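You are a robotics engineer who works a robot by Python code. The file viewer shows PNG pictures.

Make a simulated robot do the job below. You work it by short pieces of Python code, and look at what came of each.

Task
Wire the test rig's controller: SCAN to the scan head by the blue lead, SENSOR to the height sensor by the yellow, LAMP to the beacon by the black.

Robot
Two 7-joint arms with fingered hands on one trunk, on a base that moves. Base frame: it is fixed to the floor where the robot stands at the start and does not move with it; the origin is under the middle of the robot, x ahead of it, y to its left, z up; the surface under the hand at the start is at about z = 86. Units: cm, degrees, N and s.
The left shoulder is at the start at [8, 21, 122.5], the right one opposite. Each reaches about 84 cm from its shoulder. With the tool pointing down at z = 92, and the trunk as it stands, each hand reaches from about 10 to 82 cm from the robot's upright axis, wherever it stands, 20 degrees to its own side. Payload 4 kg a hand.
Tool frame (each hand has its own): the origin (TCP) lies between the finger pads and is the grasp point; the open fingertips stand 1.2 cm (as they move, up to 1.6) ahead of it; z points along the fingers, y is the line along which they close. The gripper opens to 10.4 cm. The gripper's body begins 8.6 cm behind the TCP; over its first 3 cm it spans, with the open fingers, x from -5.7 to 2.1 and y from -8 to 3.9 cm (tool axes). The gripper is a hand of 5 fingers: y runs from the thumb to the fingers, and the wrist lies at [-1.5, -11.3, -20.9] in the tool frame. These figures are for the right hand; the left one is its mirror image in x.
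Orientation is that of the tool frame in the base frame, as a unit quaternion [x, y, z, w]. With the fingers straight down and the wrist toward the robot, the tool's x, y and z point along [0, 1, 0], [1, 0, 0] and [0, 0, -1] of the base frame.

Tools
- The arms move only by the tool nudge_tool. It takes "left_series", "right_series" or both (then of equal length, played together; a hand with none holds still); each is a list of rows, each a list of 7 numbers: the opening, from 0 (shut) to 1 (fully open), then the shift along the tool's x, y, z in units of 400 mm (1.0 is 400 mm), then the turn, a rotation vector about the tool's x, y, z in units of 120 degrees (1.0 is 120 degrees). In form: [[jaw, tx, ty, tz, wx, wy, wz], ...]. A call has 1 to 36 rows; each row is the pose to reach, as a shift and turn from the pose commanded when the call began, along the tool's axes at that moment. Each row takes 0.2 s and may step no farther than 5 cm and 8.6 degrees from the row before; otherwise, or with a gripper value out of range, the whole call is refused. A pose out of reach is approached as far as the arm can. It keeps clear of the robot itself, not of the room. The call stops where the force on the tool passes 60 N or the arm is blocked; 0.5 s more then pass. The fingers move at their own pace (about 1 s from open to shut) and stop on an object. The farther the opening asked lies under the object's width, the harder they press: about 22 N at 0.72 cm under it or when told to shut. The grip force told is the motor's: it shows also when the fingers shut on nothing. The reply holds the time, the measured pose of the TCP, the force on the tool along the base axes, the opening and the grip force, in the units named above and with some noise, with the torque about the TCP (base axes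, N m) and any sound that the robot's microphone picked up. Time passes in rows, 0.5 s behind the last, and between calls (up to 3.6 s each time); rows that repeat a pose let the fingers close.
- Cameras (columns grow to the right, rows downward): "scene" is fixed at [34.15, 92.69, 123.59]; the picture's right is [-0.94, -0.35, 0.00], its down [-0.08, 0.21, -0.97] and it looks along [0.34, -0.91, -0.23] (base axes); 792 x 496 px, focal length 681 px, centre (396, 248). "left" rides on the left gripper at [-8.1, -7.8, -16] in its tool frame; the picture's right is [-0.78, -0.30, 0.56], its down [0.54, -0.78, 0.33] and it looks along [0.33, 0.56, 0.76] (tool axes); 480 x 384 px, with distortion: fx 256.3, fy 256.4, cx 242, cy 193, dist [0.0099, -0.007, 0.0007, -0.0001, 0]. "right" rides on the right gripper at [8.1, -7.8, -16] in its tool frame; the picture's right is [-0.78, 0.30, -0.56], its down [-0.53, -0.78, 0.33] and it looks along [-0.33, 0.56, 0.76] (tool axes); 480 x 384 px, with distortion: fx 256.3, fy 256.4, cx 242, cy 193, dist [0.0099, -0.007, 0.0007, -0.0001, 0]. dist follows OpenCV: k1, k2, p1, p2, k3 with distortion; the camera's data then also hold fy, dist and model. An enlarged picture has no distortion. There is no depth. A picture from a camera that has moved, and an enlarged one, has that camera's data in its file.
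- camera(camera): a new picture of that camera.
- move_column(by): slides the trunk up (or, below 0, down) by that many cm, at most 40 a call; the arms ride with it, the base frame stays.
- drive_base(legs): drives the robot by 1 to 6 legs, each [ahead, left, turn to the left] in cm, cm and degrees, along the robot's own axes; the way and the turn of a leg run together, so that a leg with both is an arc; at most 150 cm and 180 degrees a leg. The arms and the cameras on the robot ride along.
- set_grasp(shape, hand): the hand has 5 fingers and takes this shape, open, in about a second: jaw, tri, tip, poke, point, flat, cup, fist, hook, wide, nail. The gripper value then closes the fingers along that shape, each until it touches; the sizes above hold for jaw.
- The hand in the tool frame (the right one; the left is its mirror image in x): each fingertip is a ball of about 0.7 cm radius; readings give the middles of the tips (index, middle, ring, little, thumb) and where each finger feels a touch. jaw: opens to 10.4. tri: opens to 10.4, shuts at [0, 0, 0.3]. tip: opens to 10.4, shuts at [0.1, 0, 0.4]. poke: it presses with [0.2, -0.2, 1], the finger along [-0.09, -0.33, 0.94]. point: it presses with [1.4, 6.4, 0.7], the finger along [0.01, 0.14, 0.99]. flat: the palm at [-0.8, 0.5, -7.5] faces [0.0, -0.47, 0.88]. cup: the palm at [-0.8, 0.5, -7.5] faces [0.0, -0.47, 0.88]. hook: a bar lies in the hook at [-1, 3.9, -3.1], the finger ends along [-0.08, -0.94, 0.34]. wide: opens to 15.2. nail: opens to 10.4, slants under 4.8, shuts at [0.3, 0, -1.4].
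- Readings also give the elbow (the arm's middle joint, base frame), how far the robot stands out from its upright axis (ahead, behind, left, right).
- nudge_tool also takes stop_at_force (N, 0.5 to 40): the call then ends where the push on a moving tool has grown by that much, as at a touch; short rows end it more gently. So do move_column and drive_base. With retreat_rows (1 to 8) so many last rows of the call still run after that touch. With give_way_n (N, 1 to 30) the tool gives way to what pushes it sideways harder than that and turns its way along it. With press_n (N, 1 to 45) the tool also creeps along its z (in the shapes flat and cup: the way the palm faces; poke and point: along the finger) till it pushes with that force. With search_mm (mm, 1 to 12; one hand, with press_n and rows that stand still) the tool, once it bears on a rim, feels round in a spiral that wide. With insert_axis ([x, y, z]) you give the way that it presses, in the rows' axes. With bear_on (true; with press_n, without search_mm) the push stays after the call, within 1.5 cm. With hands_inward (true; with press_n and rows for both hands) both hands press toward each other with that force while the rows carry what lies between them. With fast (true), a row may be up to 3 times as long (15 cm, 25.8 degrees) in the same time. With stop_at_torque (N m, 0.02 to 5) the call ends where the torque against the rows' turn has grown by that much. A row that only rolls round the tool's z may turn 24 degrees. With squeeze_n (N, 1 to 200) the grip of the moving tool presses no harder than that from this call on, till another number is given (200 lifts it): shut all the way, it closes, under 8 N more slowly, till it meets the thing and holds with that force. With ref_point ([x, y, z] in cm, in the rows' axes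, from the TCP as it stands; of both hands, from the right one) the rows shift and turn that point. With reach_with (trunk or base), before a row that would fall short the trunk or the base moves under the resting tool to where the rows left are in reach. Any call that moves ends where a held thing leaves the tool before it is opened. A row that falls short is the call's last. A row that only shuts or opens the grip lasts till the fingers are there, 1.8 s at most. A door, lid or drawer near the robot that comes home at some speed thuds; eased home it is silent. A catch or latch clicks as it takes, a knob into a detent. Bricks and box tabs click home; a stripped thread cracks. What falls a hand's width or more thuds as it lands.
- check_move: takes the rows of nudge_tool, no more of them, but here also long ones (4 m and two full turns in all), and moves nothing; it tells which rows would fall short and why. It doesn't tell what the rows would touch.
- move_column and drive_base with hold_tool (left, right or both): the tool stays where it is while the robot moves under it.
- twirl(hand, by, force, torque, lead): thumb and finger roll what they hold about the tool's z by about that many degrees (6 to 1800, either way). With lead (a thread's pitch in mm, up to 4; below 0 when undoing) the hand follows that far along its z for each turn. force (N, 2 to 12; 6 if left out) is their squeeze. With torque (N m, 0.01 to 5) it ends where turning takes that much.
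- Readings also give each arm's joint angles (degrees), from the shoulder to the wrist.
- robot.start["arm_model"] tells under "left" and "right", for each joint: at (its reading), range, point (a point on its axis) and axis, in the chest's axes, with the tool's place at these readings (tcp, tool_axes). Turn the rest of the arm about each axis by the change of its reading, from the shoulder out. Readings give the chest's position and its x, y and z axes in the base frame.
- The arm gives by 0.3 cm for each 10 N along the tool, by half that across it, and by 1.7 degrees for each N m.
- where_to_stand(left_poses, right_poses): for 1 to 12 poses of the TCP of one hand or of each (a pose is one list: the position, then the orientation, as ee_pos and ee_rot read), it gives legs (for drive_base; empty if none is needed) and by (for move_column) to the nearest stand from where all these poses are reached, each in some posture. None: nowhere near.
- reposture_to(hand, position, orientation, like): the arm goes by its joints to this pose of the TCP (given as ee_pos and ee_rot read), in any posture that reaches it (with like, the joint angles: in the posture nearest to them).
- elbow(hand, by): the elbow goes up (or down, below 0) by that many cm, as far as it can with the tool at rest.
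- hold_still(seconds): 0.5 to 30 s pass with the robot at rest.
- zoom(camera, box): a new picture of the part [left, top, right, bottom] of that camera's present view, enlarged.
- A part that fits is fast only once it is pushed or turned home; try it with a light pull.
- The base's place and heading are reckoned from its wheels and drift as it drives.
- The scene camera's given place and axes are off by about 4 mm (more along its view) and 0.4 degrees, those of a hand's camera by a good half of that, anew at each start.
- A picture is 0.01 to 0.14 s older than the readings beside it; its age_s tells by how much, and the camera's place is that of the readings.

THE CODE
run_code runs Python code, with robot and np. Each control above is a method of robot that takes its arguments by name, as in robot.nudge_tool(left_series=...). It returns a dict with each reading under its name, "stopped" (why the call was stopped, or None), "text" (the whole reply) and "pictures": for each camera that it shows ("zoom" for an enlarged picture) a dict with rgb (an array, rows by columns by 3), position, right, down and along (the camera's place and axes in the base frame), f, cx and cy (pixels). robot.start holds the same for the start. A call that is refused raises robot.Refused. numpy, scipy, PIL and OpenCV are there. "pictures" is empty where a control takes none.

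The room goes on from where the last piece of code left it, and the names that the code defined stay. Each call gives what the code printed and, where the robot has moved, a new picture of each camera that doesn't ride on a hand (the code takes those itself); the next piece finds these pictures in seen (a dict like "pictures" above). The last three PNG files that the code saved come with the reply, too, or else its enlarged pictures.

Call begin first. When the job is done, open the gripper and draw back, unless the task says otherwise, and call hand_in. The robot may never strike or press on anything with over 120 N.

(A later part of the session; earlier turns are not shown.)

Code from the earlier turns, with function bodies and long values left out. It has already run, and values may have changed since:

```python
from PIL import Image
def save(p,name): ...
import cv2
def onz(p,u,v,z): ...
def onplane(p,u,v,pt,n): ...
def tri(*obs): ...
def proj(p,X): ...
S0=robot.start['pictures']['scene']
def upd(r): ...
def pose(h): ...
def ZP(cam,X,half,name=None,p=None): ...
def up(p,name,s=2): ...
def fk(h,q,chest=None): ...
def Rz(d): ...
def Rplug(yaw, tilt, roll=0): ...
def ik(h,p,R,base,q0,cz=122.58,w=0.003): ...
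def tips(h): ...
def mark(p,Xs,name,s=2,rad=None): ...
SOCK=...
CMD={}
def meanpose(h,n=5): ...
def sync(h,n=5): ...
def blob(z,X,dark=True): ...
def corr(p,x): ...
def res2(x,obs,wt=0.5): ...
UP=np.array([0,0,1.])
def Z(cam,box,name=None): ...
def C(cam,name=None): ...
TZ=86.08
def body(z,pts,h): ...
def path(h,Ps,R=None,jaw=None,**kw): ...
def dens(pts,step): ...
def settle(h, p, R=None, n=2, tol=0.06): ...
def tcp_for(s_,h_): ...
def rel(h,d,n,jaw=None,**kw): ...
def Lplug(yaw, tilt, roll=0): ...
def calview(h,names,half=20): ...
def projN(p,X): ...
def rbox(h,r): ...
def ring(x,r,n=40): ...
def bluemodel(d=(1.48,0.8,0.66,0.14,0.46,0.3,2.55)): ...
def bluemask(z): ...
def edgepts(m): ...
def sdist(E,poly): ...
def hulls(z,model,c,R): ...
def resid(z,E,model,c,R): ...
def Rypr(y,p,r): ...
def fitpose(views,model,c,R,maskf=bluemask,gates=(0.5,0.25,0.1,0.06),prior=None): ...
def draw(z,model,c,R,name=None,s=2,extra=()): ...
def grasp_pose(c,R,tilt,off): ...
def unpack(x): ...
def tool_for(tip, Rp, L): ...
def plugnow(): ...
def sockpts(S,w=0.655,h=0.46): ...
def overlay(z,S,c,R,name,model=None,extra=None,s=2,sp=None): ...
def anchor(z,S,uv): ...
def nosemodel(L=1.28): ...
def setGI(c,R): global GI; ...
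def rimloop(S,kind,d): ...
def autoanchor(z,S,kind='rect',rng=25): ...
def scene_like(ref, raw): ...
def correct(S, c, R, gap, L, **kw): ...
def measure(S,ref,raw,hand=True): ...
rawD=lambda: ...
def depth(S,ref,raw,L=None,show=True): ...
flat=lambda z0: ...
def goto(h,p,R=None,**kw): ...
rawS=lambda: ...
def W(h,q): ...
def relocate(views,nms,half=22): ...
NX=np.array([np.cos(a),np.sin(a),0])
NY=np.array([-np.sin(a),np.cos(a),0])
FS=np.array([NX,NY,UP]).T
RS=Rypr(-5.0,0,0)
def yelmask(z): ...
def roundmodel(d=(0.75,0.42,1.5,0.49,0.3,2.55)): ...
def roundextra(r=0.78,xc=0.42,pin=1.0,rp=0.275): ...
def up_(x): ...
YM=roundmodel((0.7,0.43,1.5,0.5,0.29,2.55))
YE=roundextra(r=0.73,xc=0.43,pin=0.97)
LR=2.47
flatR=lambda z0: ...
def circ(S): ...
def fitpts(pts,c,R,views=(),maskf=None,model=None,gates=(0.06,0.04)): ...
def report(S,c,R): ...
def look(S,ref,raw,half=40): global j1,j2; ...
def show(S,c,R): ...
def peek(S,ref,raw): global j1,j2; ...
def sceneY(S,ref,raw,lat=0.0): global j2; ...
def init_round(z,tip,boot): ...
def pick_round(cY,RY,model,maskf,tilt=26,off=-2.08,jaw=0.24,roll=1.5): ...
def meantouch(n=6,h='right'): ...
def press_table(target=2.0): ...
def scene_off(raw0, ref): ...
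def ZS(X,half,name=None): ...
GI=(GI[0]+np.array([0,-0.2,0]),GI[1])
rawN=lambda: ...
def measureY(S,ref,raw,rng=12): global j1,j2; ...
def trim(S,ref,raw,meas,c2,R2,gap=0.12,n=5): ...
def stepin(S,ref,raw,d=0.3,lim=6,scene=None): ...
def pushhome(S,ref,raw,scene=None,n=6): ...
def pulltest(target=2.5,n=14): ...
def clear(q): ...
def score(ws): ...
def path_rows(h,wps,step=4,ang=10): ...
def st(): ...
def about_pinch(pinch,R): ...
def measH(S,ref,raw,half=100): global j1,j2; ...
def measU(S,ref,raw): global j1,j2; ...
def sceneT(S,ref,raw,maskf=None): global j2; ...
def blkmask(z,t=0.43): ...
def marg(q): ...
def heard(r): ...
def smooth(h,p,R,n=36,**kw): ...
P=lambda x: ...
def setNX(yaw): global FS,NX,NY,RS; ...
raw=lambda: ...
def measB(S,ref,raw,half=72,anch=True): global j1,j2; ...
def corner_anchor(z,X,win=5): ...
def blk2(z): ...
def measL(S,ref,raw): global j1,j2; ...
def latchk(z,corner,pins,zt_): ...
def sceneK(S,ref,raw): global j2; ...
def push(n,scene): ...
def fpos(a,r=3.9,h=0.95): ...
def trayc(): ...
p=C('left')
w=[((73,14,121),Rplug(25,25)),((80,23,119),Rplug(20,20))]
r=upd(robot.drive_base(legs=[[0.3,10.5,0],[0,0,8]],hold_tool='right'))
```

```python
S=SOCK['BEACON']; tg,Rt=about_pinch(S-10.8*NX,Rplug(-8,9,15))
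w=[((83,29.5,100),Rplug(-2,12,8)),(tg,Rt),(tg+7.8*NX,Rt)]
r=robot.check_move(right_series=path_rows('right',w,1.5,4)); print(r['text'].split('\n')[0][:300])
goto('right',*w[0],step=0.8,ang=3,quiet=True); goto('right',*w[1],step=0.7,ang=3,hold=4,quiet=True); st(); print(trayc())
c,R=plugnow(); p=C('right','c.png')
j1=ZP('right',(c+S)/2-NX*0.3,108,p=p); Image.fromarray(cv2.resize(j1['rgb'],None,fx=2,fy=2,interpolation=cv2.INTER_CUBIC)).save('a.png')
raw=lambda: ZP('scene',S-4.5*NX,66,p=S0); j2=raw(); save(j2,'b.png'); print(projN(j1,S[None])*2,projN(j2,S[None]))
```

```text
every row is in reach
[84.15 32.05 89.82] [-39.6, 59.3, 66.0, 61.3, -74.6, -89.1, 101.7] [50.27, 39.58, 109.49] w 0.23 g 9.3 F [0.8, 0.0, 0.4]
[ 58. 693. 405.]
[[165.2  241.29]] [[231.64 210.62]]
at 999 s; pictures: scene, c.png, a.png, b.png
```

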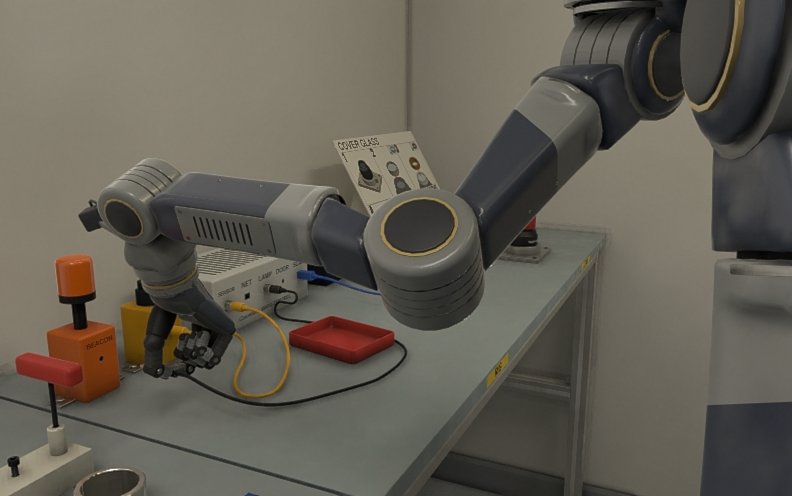

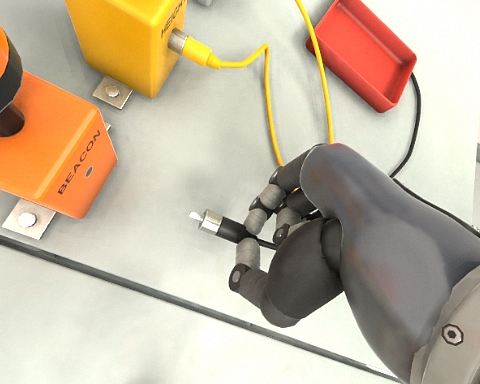

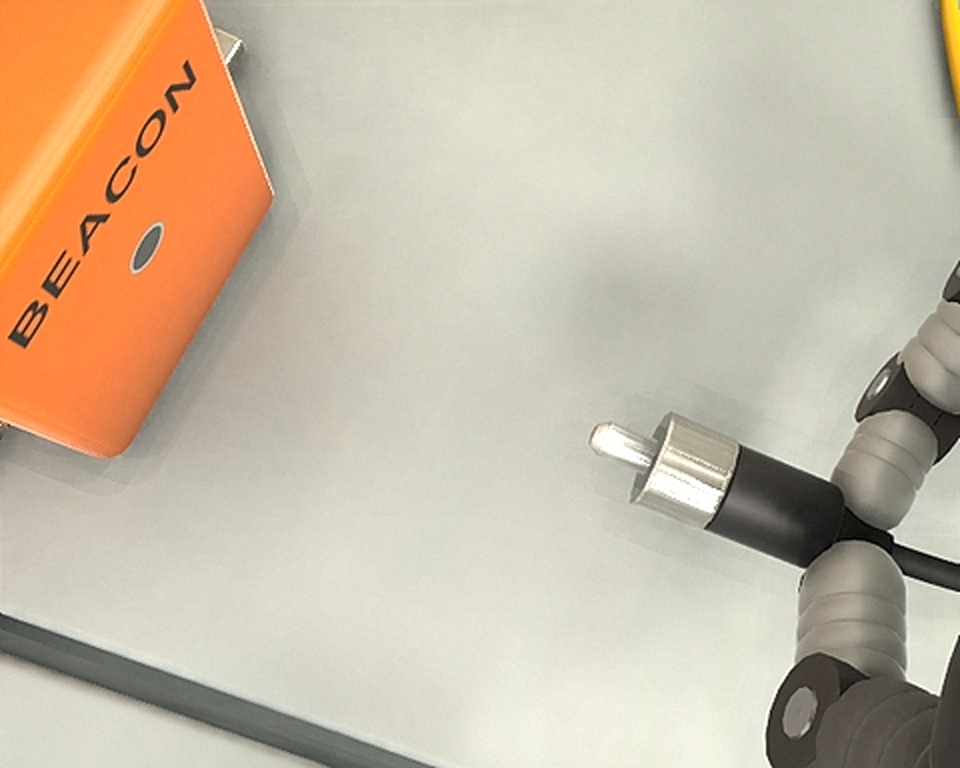

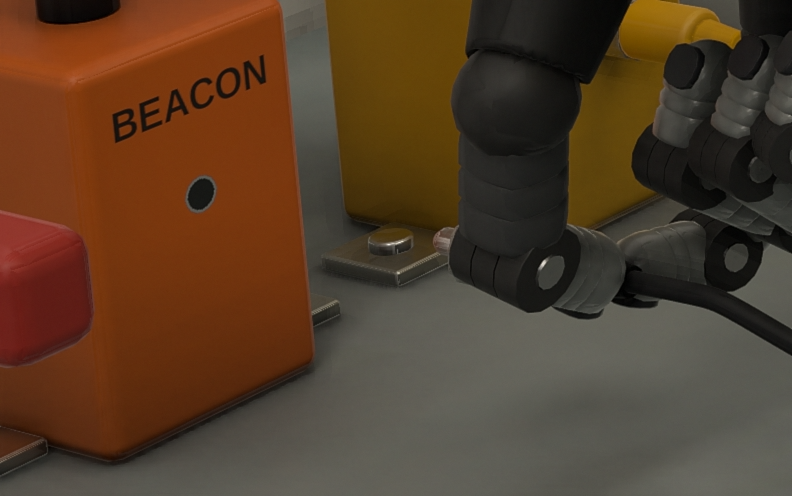

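```python
Sn=onz(j1,147/2,248/2,91.0); print('S new',Sn,Sn-S)
e1=onz(j1,273/2,196/2,TZ+0.2); e2=onz(j1,128/2,447/2,TZ+0.2); d=e2-e1; print('face yaw',np.degrees(np.arctan2(d[1],d[0]))-90)
e1=onz(j1,0,614/2,TZ); e2=onz(j1,432/2,767/2,TZ); d=e1-e2; print('seam yaw',np.degrees(np.arctan2(d[1],d[0])))
S=Sn; SOCK['BEACON']=Sn
tg,Rt=about_pinch(S-9.3*NX,Rplug(-8,9,27))
goto('right',tg,Rt,step=0.5,ang=2,hold=4,quiet=True); st(); print(trayc())
c,R=plugnow(); p=C('right','c.png')
j1=ZP('right',(c+S)/2-NX*0.3,92,p=p); Image.fromarray(cv2.resize(j1['rgb'],None,fx=2,fy=2,interpolation=cv2.INTER_CUBIC)).save('a.png')
raw=lambda: ZP('scene',S-3.2*NX,48,p=S0); j2=raw(); save(j2,'b.png'); print(projN(j1,S[None])*2,projN(j2,S[None]))
```

```text
S new [95.12 31.25 91.  ] [0.16 0.17 0.  ]
face yaw -3.875479419630935
seam yaw -4.194776387399257
[85.78 32.38 89.78] [-36.7, 60.9, 70.0, 64.4, -65.7, -86.0, 95.4] [51.31, 39.18, 110.56] w 0.23 g 8.8 F [0.5, 0.3, -0.4]
[ 58. 693. 405.]
[[181.2  245.03]] [[234.55 211.37]]
at 1001 s; pictures: scene, c.png, a.png, b.png
```

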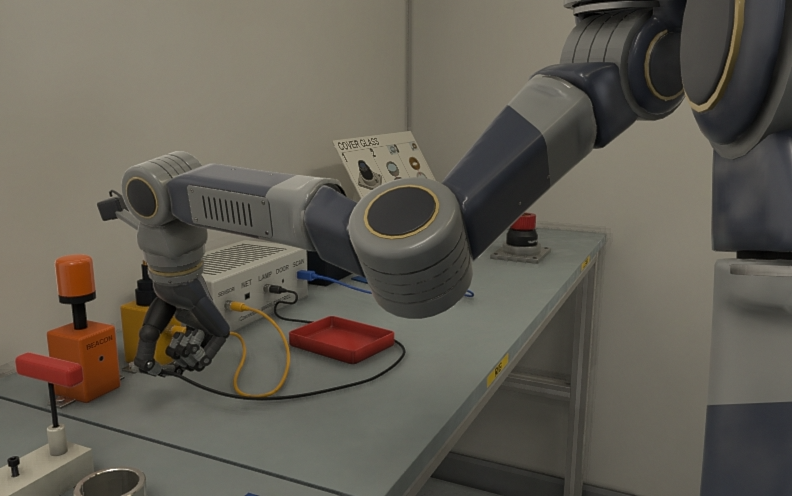

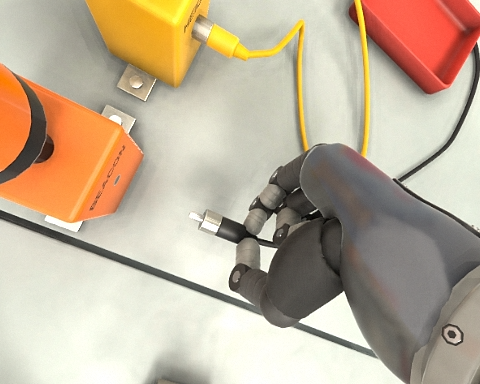

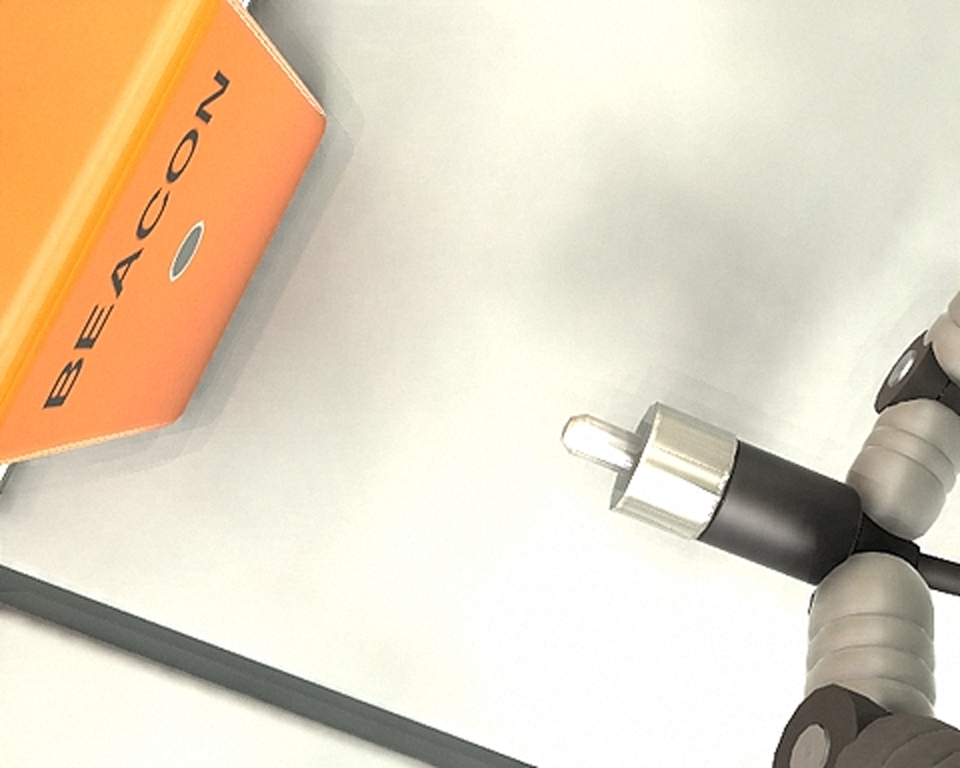

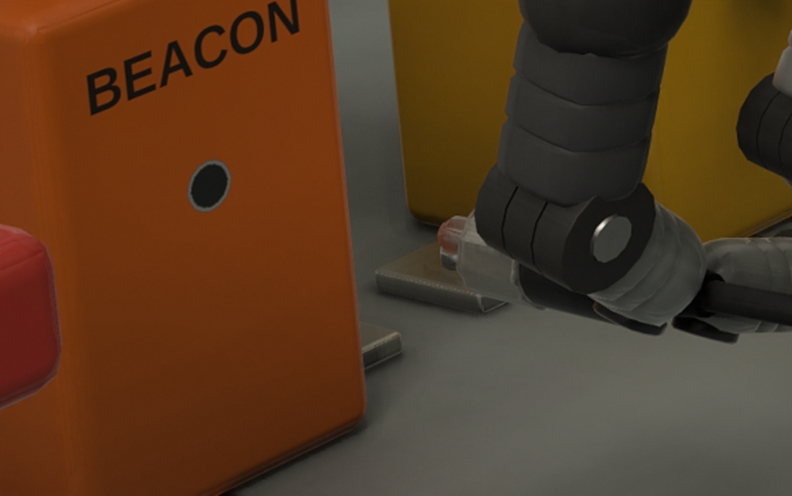

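```python
setNX(-4.2)
Sn=onz(j1,186/2,251/2,91.0); print(Sn-S); j1=anchor(j1,S,(186/2,251/2)); ref=autoanchor(anchor(j2,S,(209,186)),S,'round',rng=2); j2=ref
def blk2(z):
    g=cv2.GaussianBlur(z['rgb'],(3,3),0).astype(float).max(2)
    return g<(0.42*np.percentile(g,75) if g.shape[1]==480 else 42)
c,R=fitpts([(j1,P(2.47),(563/2,432/2)),(j1,P(1.5),(634/2,457/2)),(j1,P(0.43),(716/2,490/2)),(j2,P(2.47),(441,233)),(j2,P(0.43),(558,256))],c,RS); report(S,c,R)
c,R=fitpose([j1,j2],YM,c,R,maskf=blk2,gates=(0.08,0.04),prior=lambda cc,RR_:np.r_[RR_[2,1],2*(cc+RR_[:,0]*LR-(c+R[:,0]*LR))]); report(S,c,R)
show(S,c,R); setGI(c,R); print(GI[0],GI[1][:,0]); Image.fromarray((blk2(j2)*255).astype(np.uint8)).save('c.png')
```

```text
[-0.08  0.05  0.  ]
pts fit [-0.68 -1.05 -0.  ] res 0.073
tip rel [-4.93  0.22  0.2 ] ypr rel [ 3.52 -1.05 -0.  ]
fit [87.76 31.89 91.13] ypr [-0.46 -1.21  0.41] n [55, 72] rms 0.023
tip rel [-4.93  0.26  0.18] ypr rel [ 3.74 -1.21  0.41]
[ 2.21 -0.42 -0.96] [ 0.97 -0.13  0.2 ]
at 1001 s; pictures: a.png, b.png, c.png
```

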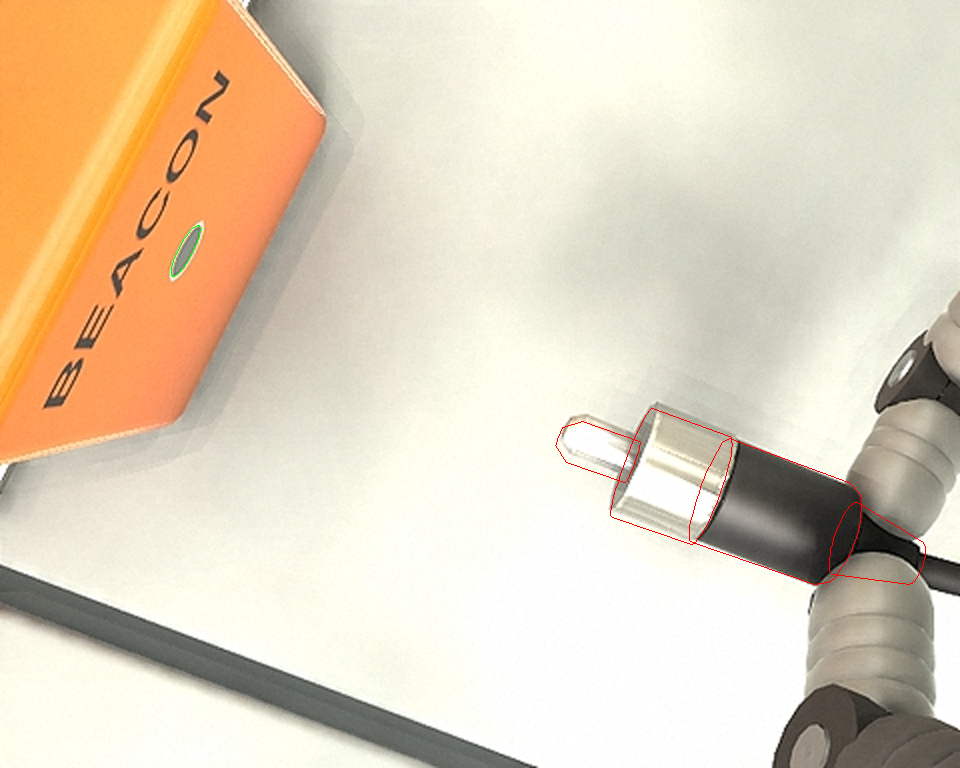

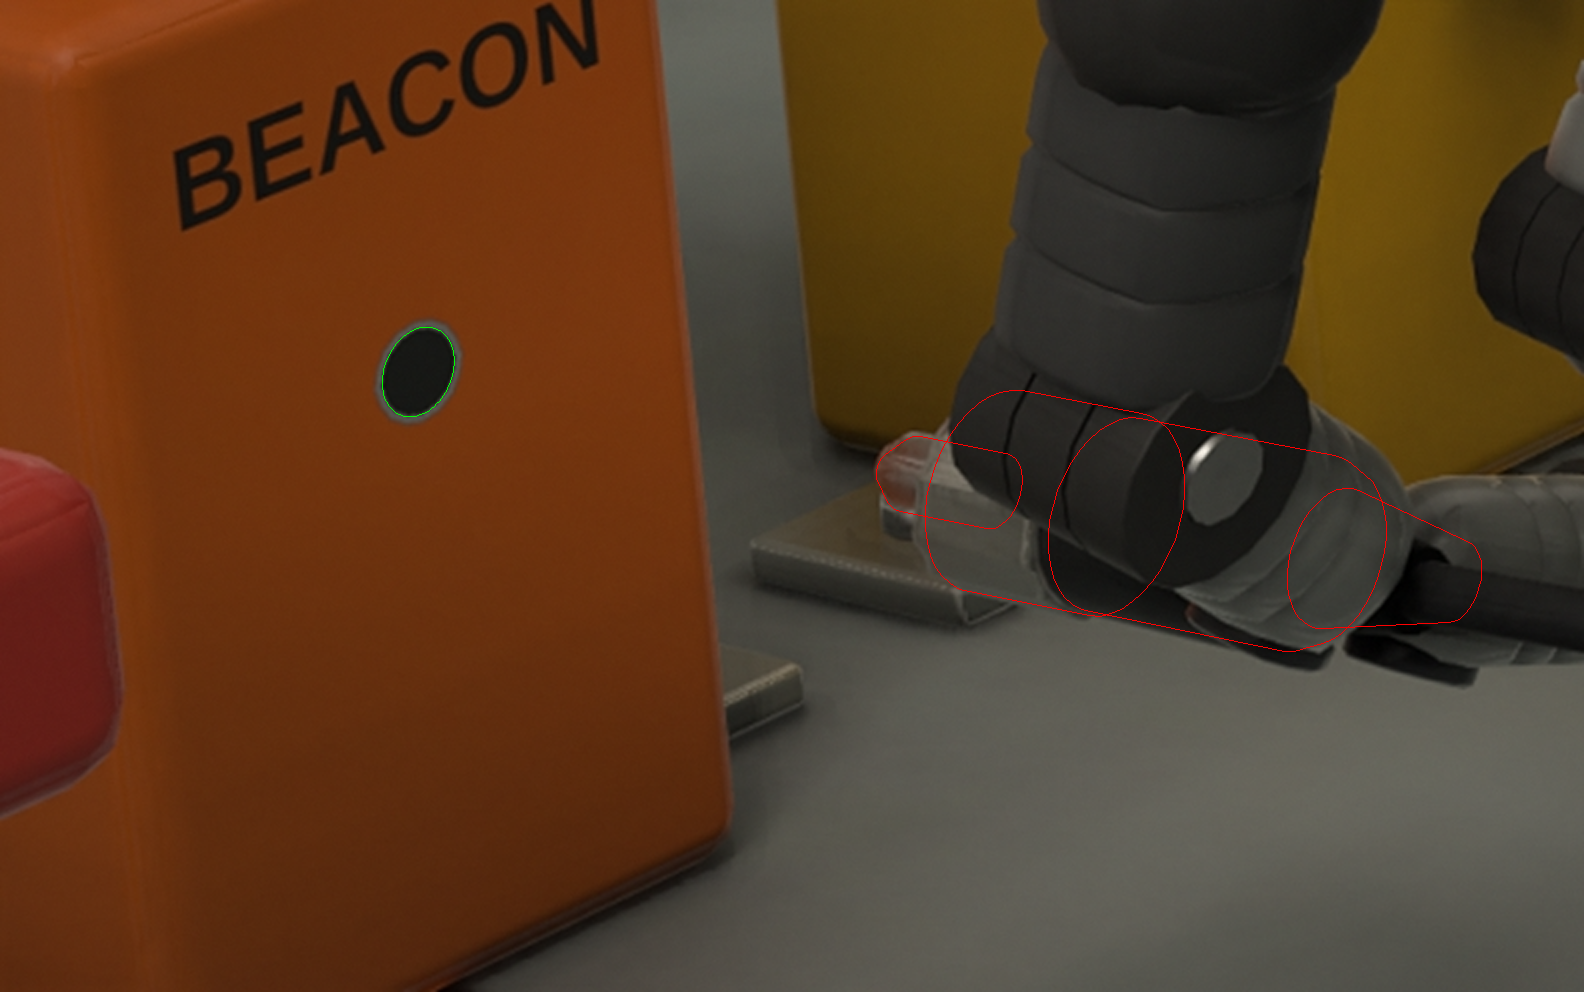

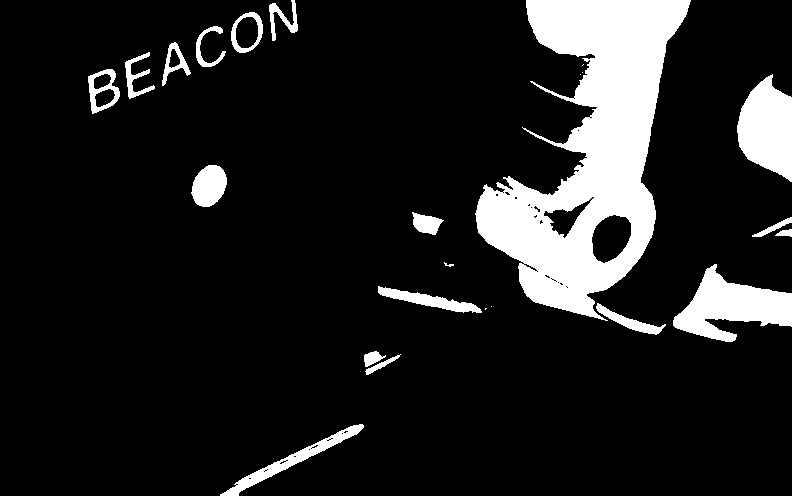

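```python
R=Rypr(-4.2+2.7,-2.2,0); c=S+FS@np.array([-4.93,0.21,0.2])-R[:,0]*LR; setGI(c,R)
correct(S,c,R,2.8,LR,quiet=True); st(); print(trayc())
off=(projN(ref,S[None])[0]-projN(raw(),S[None])[0])*48/33
raw=lambda: ZP('scene',S-2.0*NX,33,p=S0); z=raw(); ref=autoanchor(anchor(z,S,projN(z,S[None])[0]+off),S,'round',rng=6)
c,R=plugnow(); j1=autoanchor(ZP('right',(c+S)/2-NX*0.1,72),S,'round',rng=10); j2=scene_like(ref,raw); report(S,c,R); show(S,c,R)
```

```text
[87.94 32.12 89.75] [-30.3, 64.2, 68.5, 54.6, -67.8, -86.9, 100.5] [54.65, 38.18, 111.68] w 0.23 g 9.4 F [0.5, 0.0, 0.4]
[ 58. 693. 405.]
tip rel [-2.72 -0.11 -0.01] ypr rel [-0.07  0.09  0.13]
at 1003 s; pictures: scene, a.png, b.png
```

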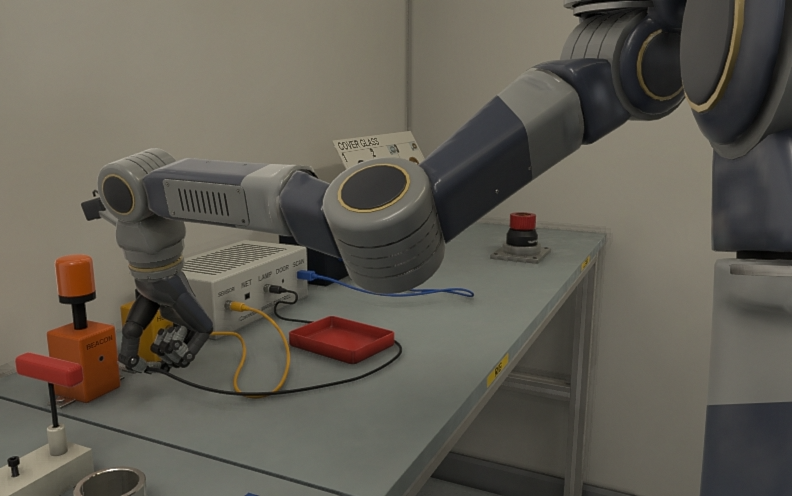

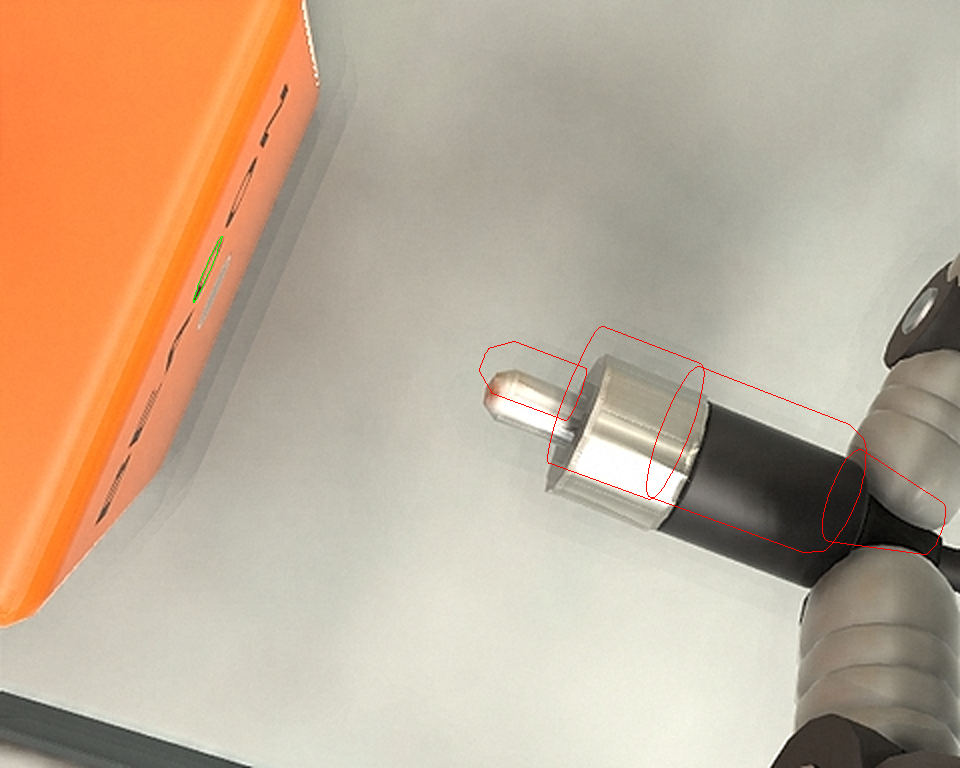

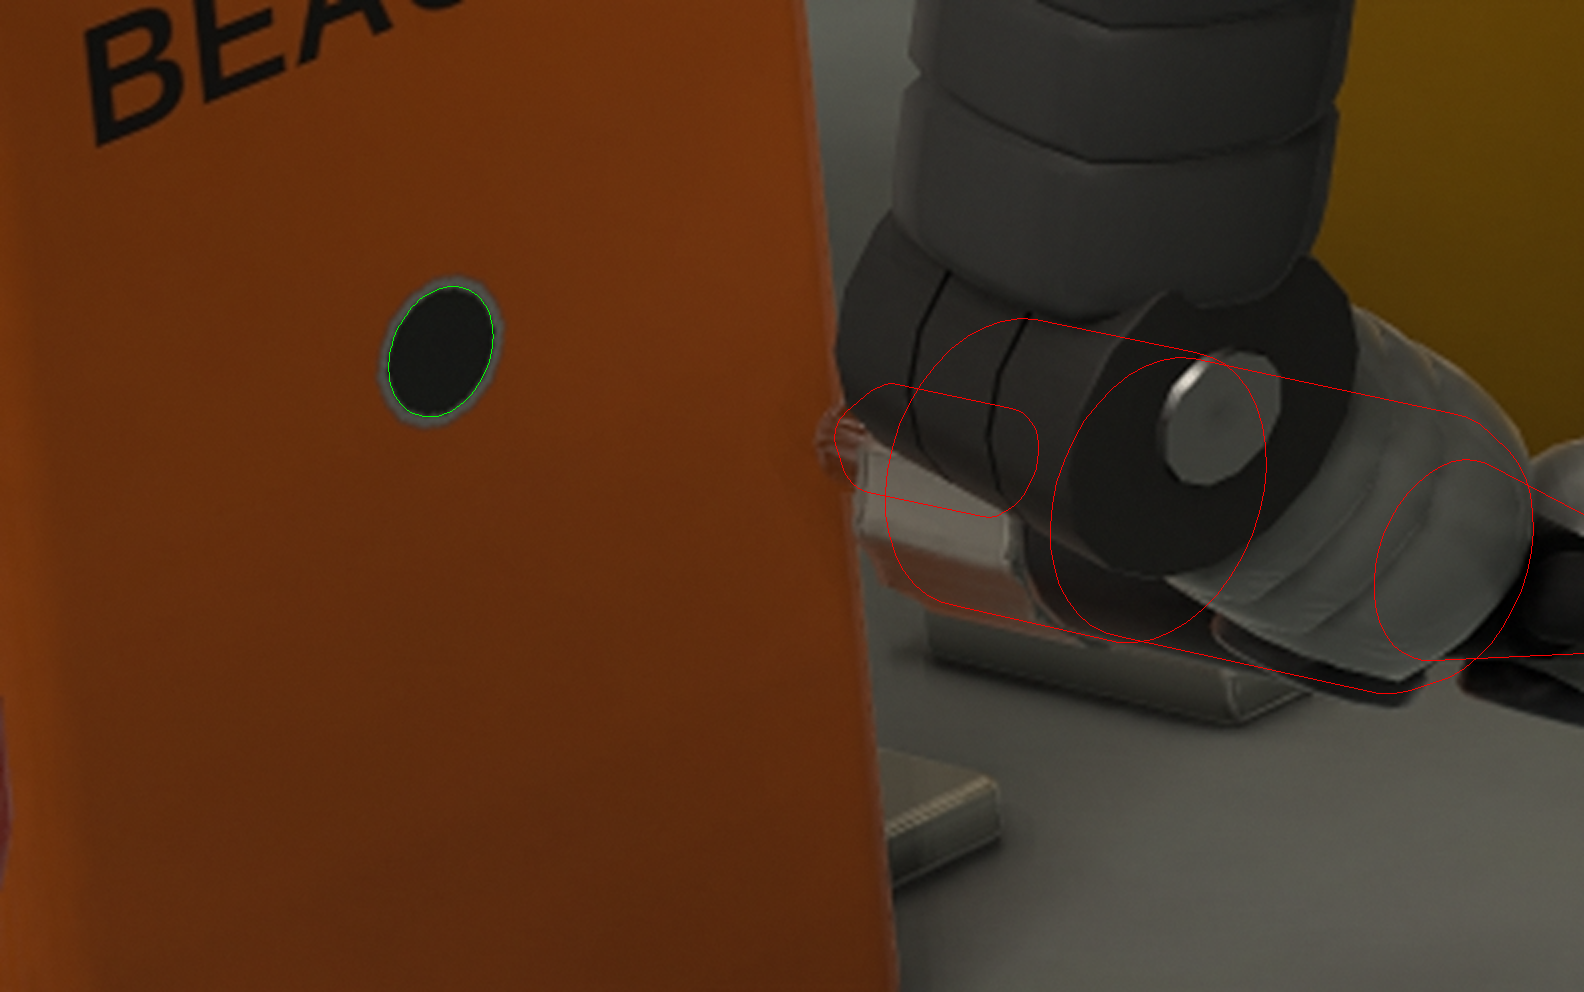

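```python
j1=anchor(j1,S,(214.5/2,292/2))
c,R=fitpts([(j1,P(2.47),(484/2,389/2)),(j1,P(1.5),(577/2,423/2)),(j1,P(0.43),(683/2,463/2)),(j1,P(-1.5),(845/2,525/2)),(j2,P(2.47),(826/2,444/2)),(j2,P(0.43),(1135/2,503/2))],c,R); report(S,c,R)
c,R=fitpose([j1,j2],YM,c,R,maskf=blk2,gates=(0.06,0.03),prior=lambda cc,RR_:np.r_[RR_[2,1],4*(cc+RR_[:,0]*LR-(c+R[:,0]*LR))]); report(S,c,R); show(S,c,R); setGI(c,R)
zz=ZP('right',S+NX*0.3+UP*2,125); Image.fromarray(cv2.resize(zz['rgb'],None,fx=2,fy=2,interpolation=cv2.INTER_CUBIC)).save('c.png')
```

```text
pts fit [-4.    1.03  0.  ] res 0.078
tip rel [-2.69 -0.01 -0.04] ypr rel [0.2  1.03 0.  ]
fit [90.   31.63 91.05] ypr [-4.44 -0.17  0.42] n [65, 109] rms 0.031
tip rel [-2.67 -0.01  0.05] ypr rel [-0.24 -0.17  0.42]
at 1003 s; pictures: a.png, b.png, c.png
```

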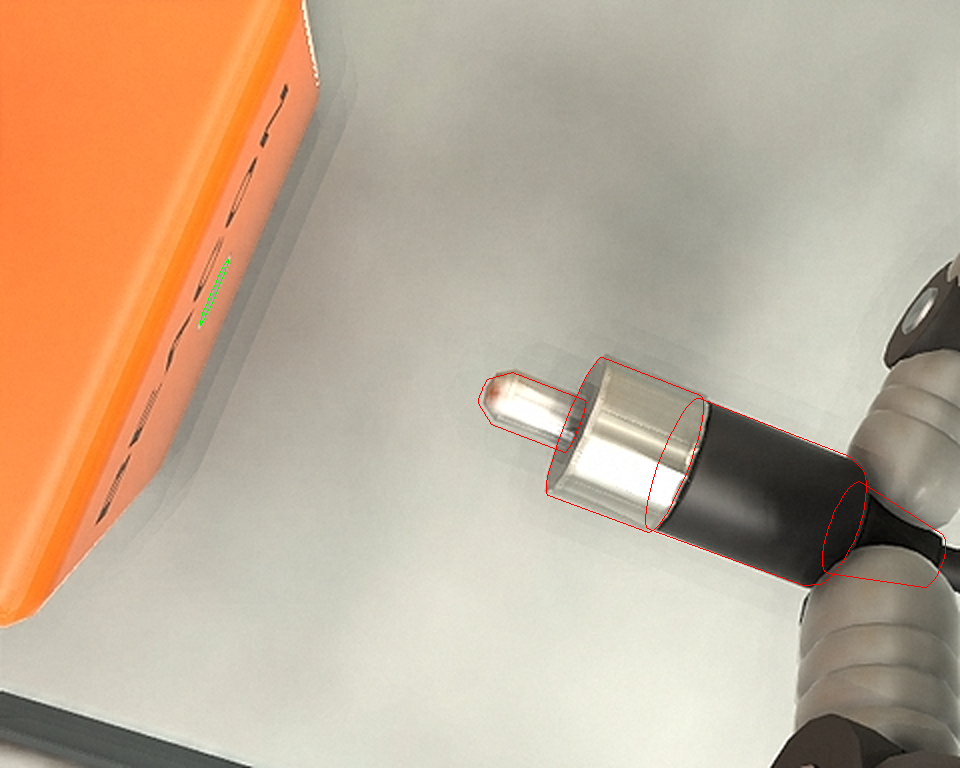

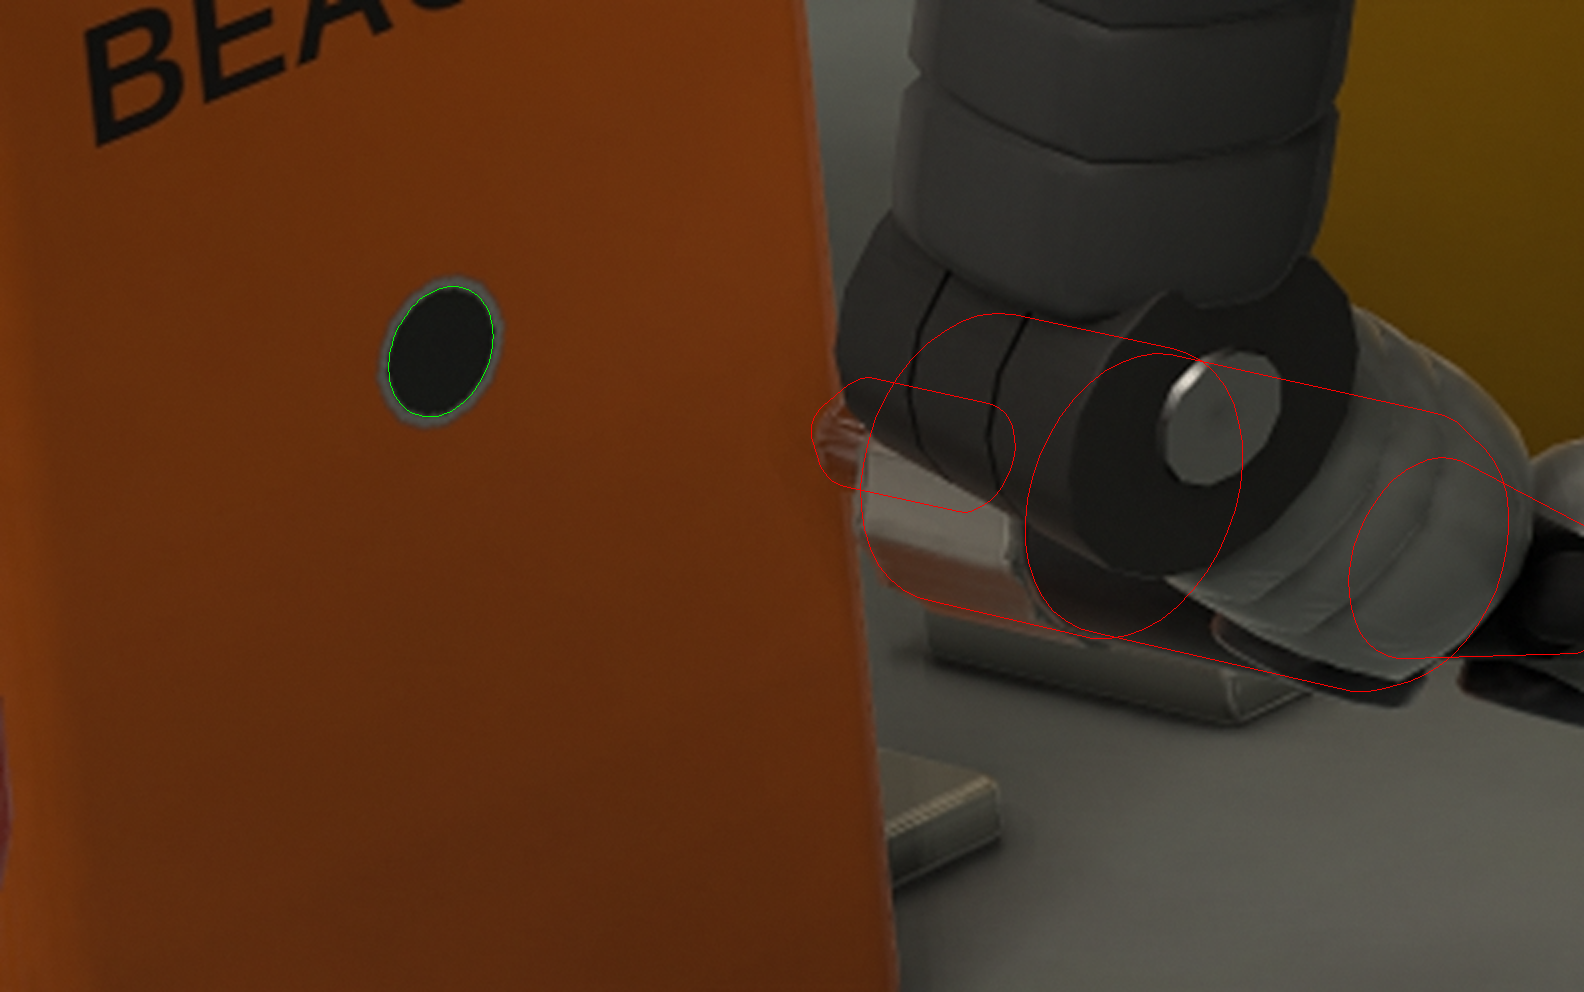

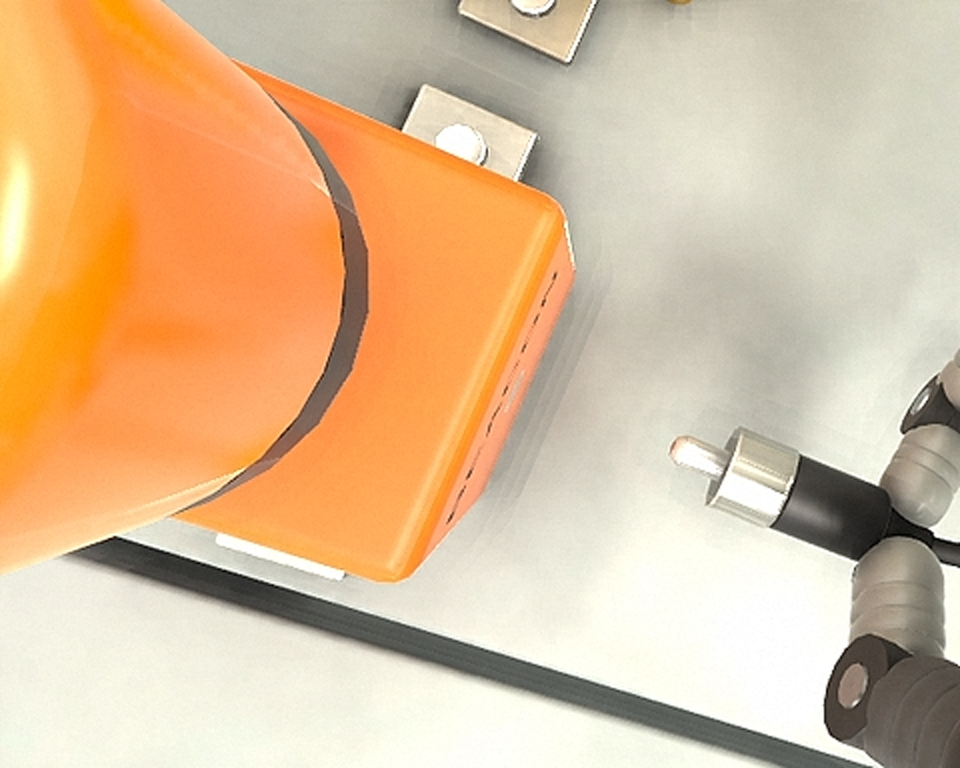

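```python
zt=94.6
def latbox(z,edges,pins):
    e=[(onz(z,u/2,v/2,zt)-S)@NY for u,v in edges]; pl=[(onz(z,u/2,v/2,91.0)-S)@NY for u,v in pins]; print(np.round(e,2),np.round(np.array(pl)-np.mean(e),3))
latbox(zz,((400,130),(540,192),(220,533),(370,577)),((671,447),(724,467),(785,491)))
p0=pose('right')[0].copy()
goto('right',CMD['right'][0]+NX*2.3,step=0.25,hold=4,stop_at_force=3,quiet=True); st(); print(FS.T@(pose('right')[0]-p0),trayc())
c,R=plugnow(); report(S,c,R); j1=ZP('right',S+NX*0.0+UP*2,115); j2=scene_like(ref,raw)
Image.fromarray(cv2.resize(j1['rgb'],None,fx=2,fy=2,interpolation=cv2.INTER_CUBIC)).save('a.png'); overlay(j2,S,c,R,'b.png',YM,YE,s=2,sp=circ(S))
```

```text
[-2.71 -2.68  2.67  2.63] [0.01 0.01 0.03]
[90.13 31.94 89.85] [-25.5, 67.2, 68.9, 46.5, -70.4, -84.8, 102.9] [56.64, 36.81, 113.25] w 0.23 g 8.9 F [0.5, 0.3, -0.3]
[ 2.2  -0.02  0.1 ] [ 58. 693. 405.]
tip rel [-0.48 -0.03  0.15] ypr rel [-0.24 -0.17  0.42]
at 1006 s; pictures: scene, a.png, b.png
```

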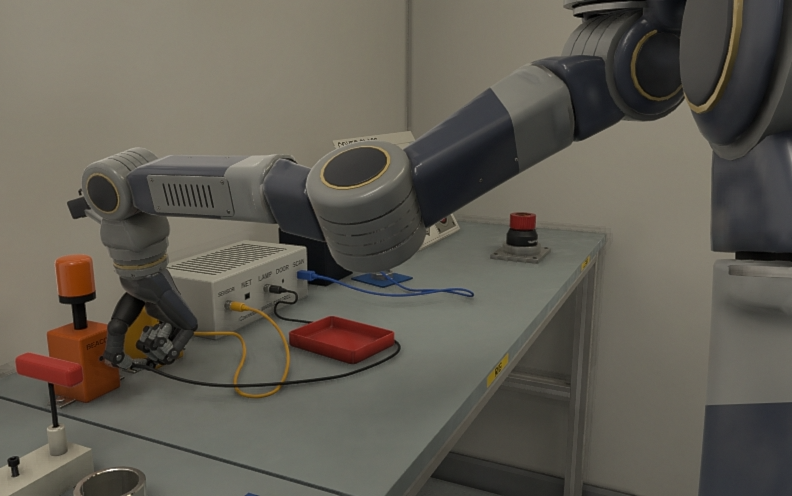

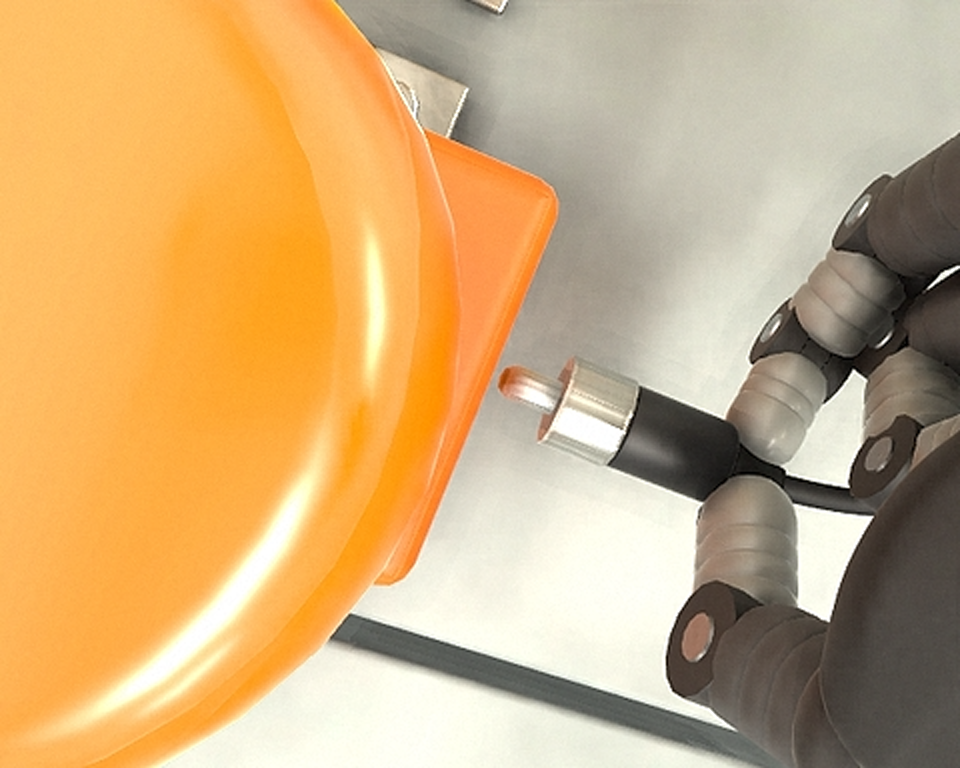

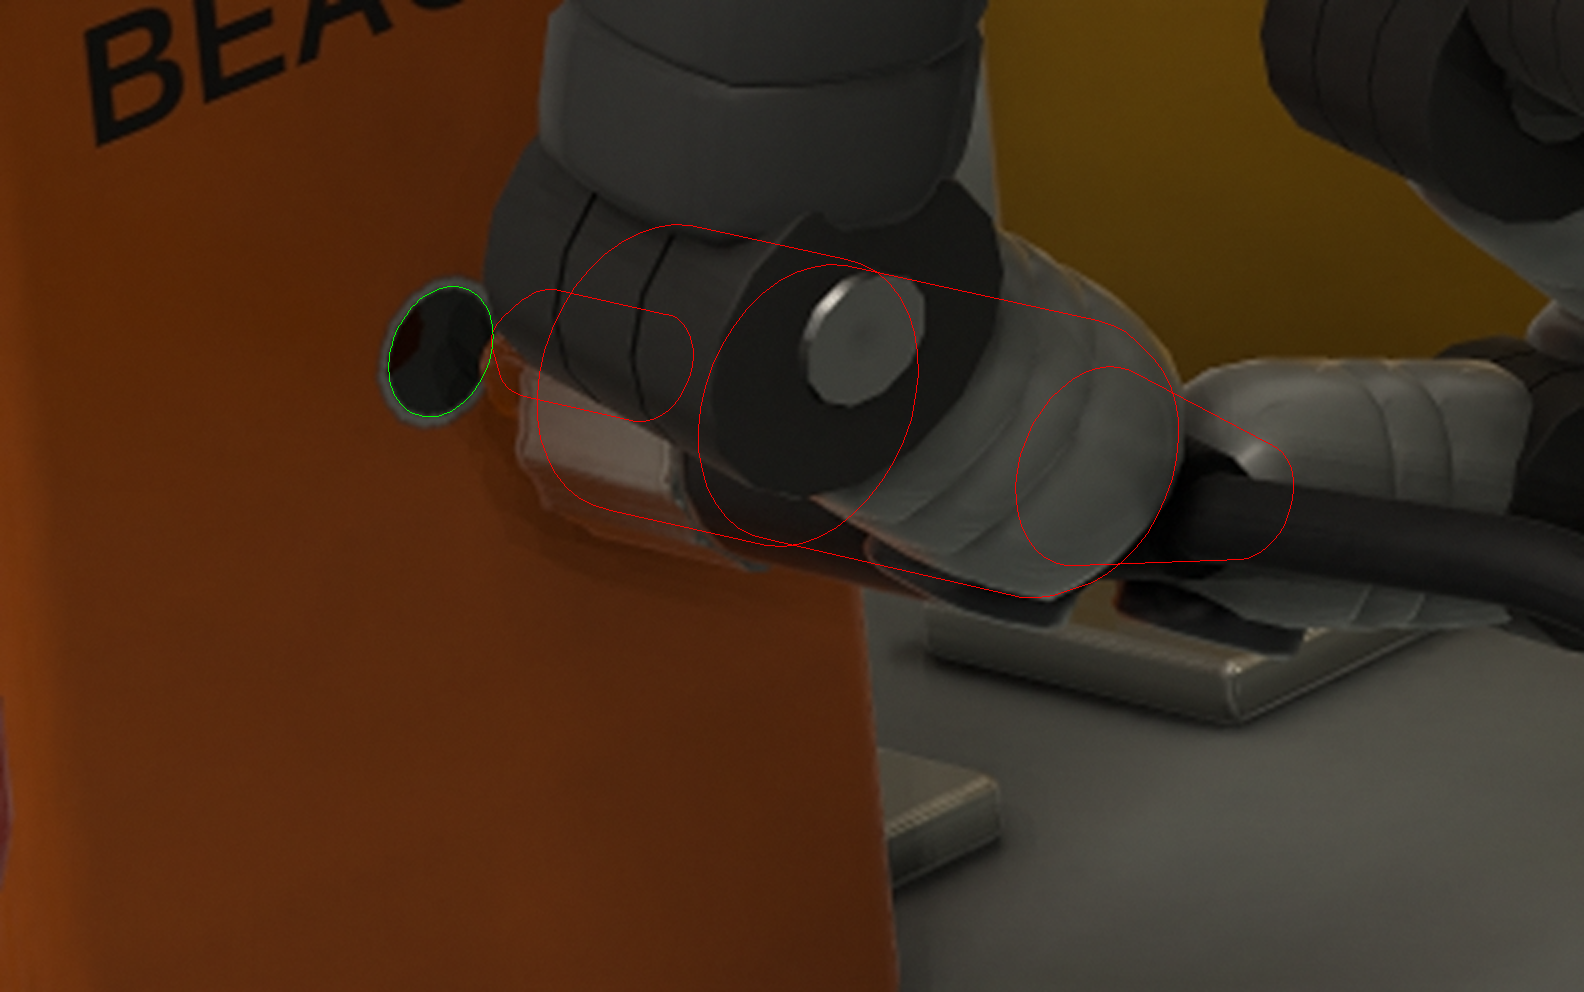

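```python
e=[(onz(j1,u/2,v/2,zt)-S)@NY for u,v in ((450,139),(535,176),(377,583),(384,584.5))]; pl=[(onz(j1,u/2,v/2,91.0)-S)@NY for u,v in ((500,377),(558,402),(623,426))]
lat=np.mean(pl)-np.mean(e); print(np.round(e,2),pl,lat)
X=onplane(j2,(493-15)/2,(342+22)/2,S+NY*lat,NY); t=FS.T@(X-S); print('tip',t)
goto('right',CMD['right'][0]-NY*lat*0.8-UP*t[2]*0.8+NX*0.15,step=0.1,hold=3,stop_at_force=3,quiet=True)
setGI(S+NX*(t[0]+0.15-LR),RS); save(scene_like(ref,raw),'c.png')
for i in range(2):
    (c,R),r=stepin(S,ref,raw,d=0.25,lim=4,scene=sceneK)
    if r['stopped']: break
j1=ZP('right',S+UP*2,115); show(S,c,R); print(trayc())
```

```text
[-2.77 -2.76  2.53  2.52] [np.float64(-0.11187653045840468), np.float64(-0.06193590052281446), np.float64(-0.0644961305795083)] 0.03768376515943139
tip [-0.3   0.04 -0.  ]
F [0.02, -0.18, -0.1] [-0.1, -0.8, 0.2] touch [[0.41, 0.2, -1.27], [0.47, -0.54, -1.33]] w 0.23 g 8.6 None
fit [92.54 31.44 91.11] ypr [ -4.2   -1.73 -17.73] n [130] rms 0.159
tip rel [-0.13 -0.    0.19] ypr rel [ -0.    -1.73 -17.73]
F [-1.98, 0.3, -0.42] [-0.8, -0.3, -0.1] touch [[0.44, 0.14, -1.3], [0.43, -0.47, -1.29]] w 0.2 g 15.8 None
fit [92.76 31.43 91.11] ypr [ -4.2    1.31 -11.23] n [135] rms 0.046
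tip rel [ 0.1  -0.    0.05] ypr rel [ -0.     1.31 -11.23]
[ 58. 693. 405.]
at 1011 s; pictures: scene, c.png, a.png, b.png
```

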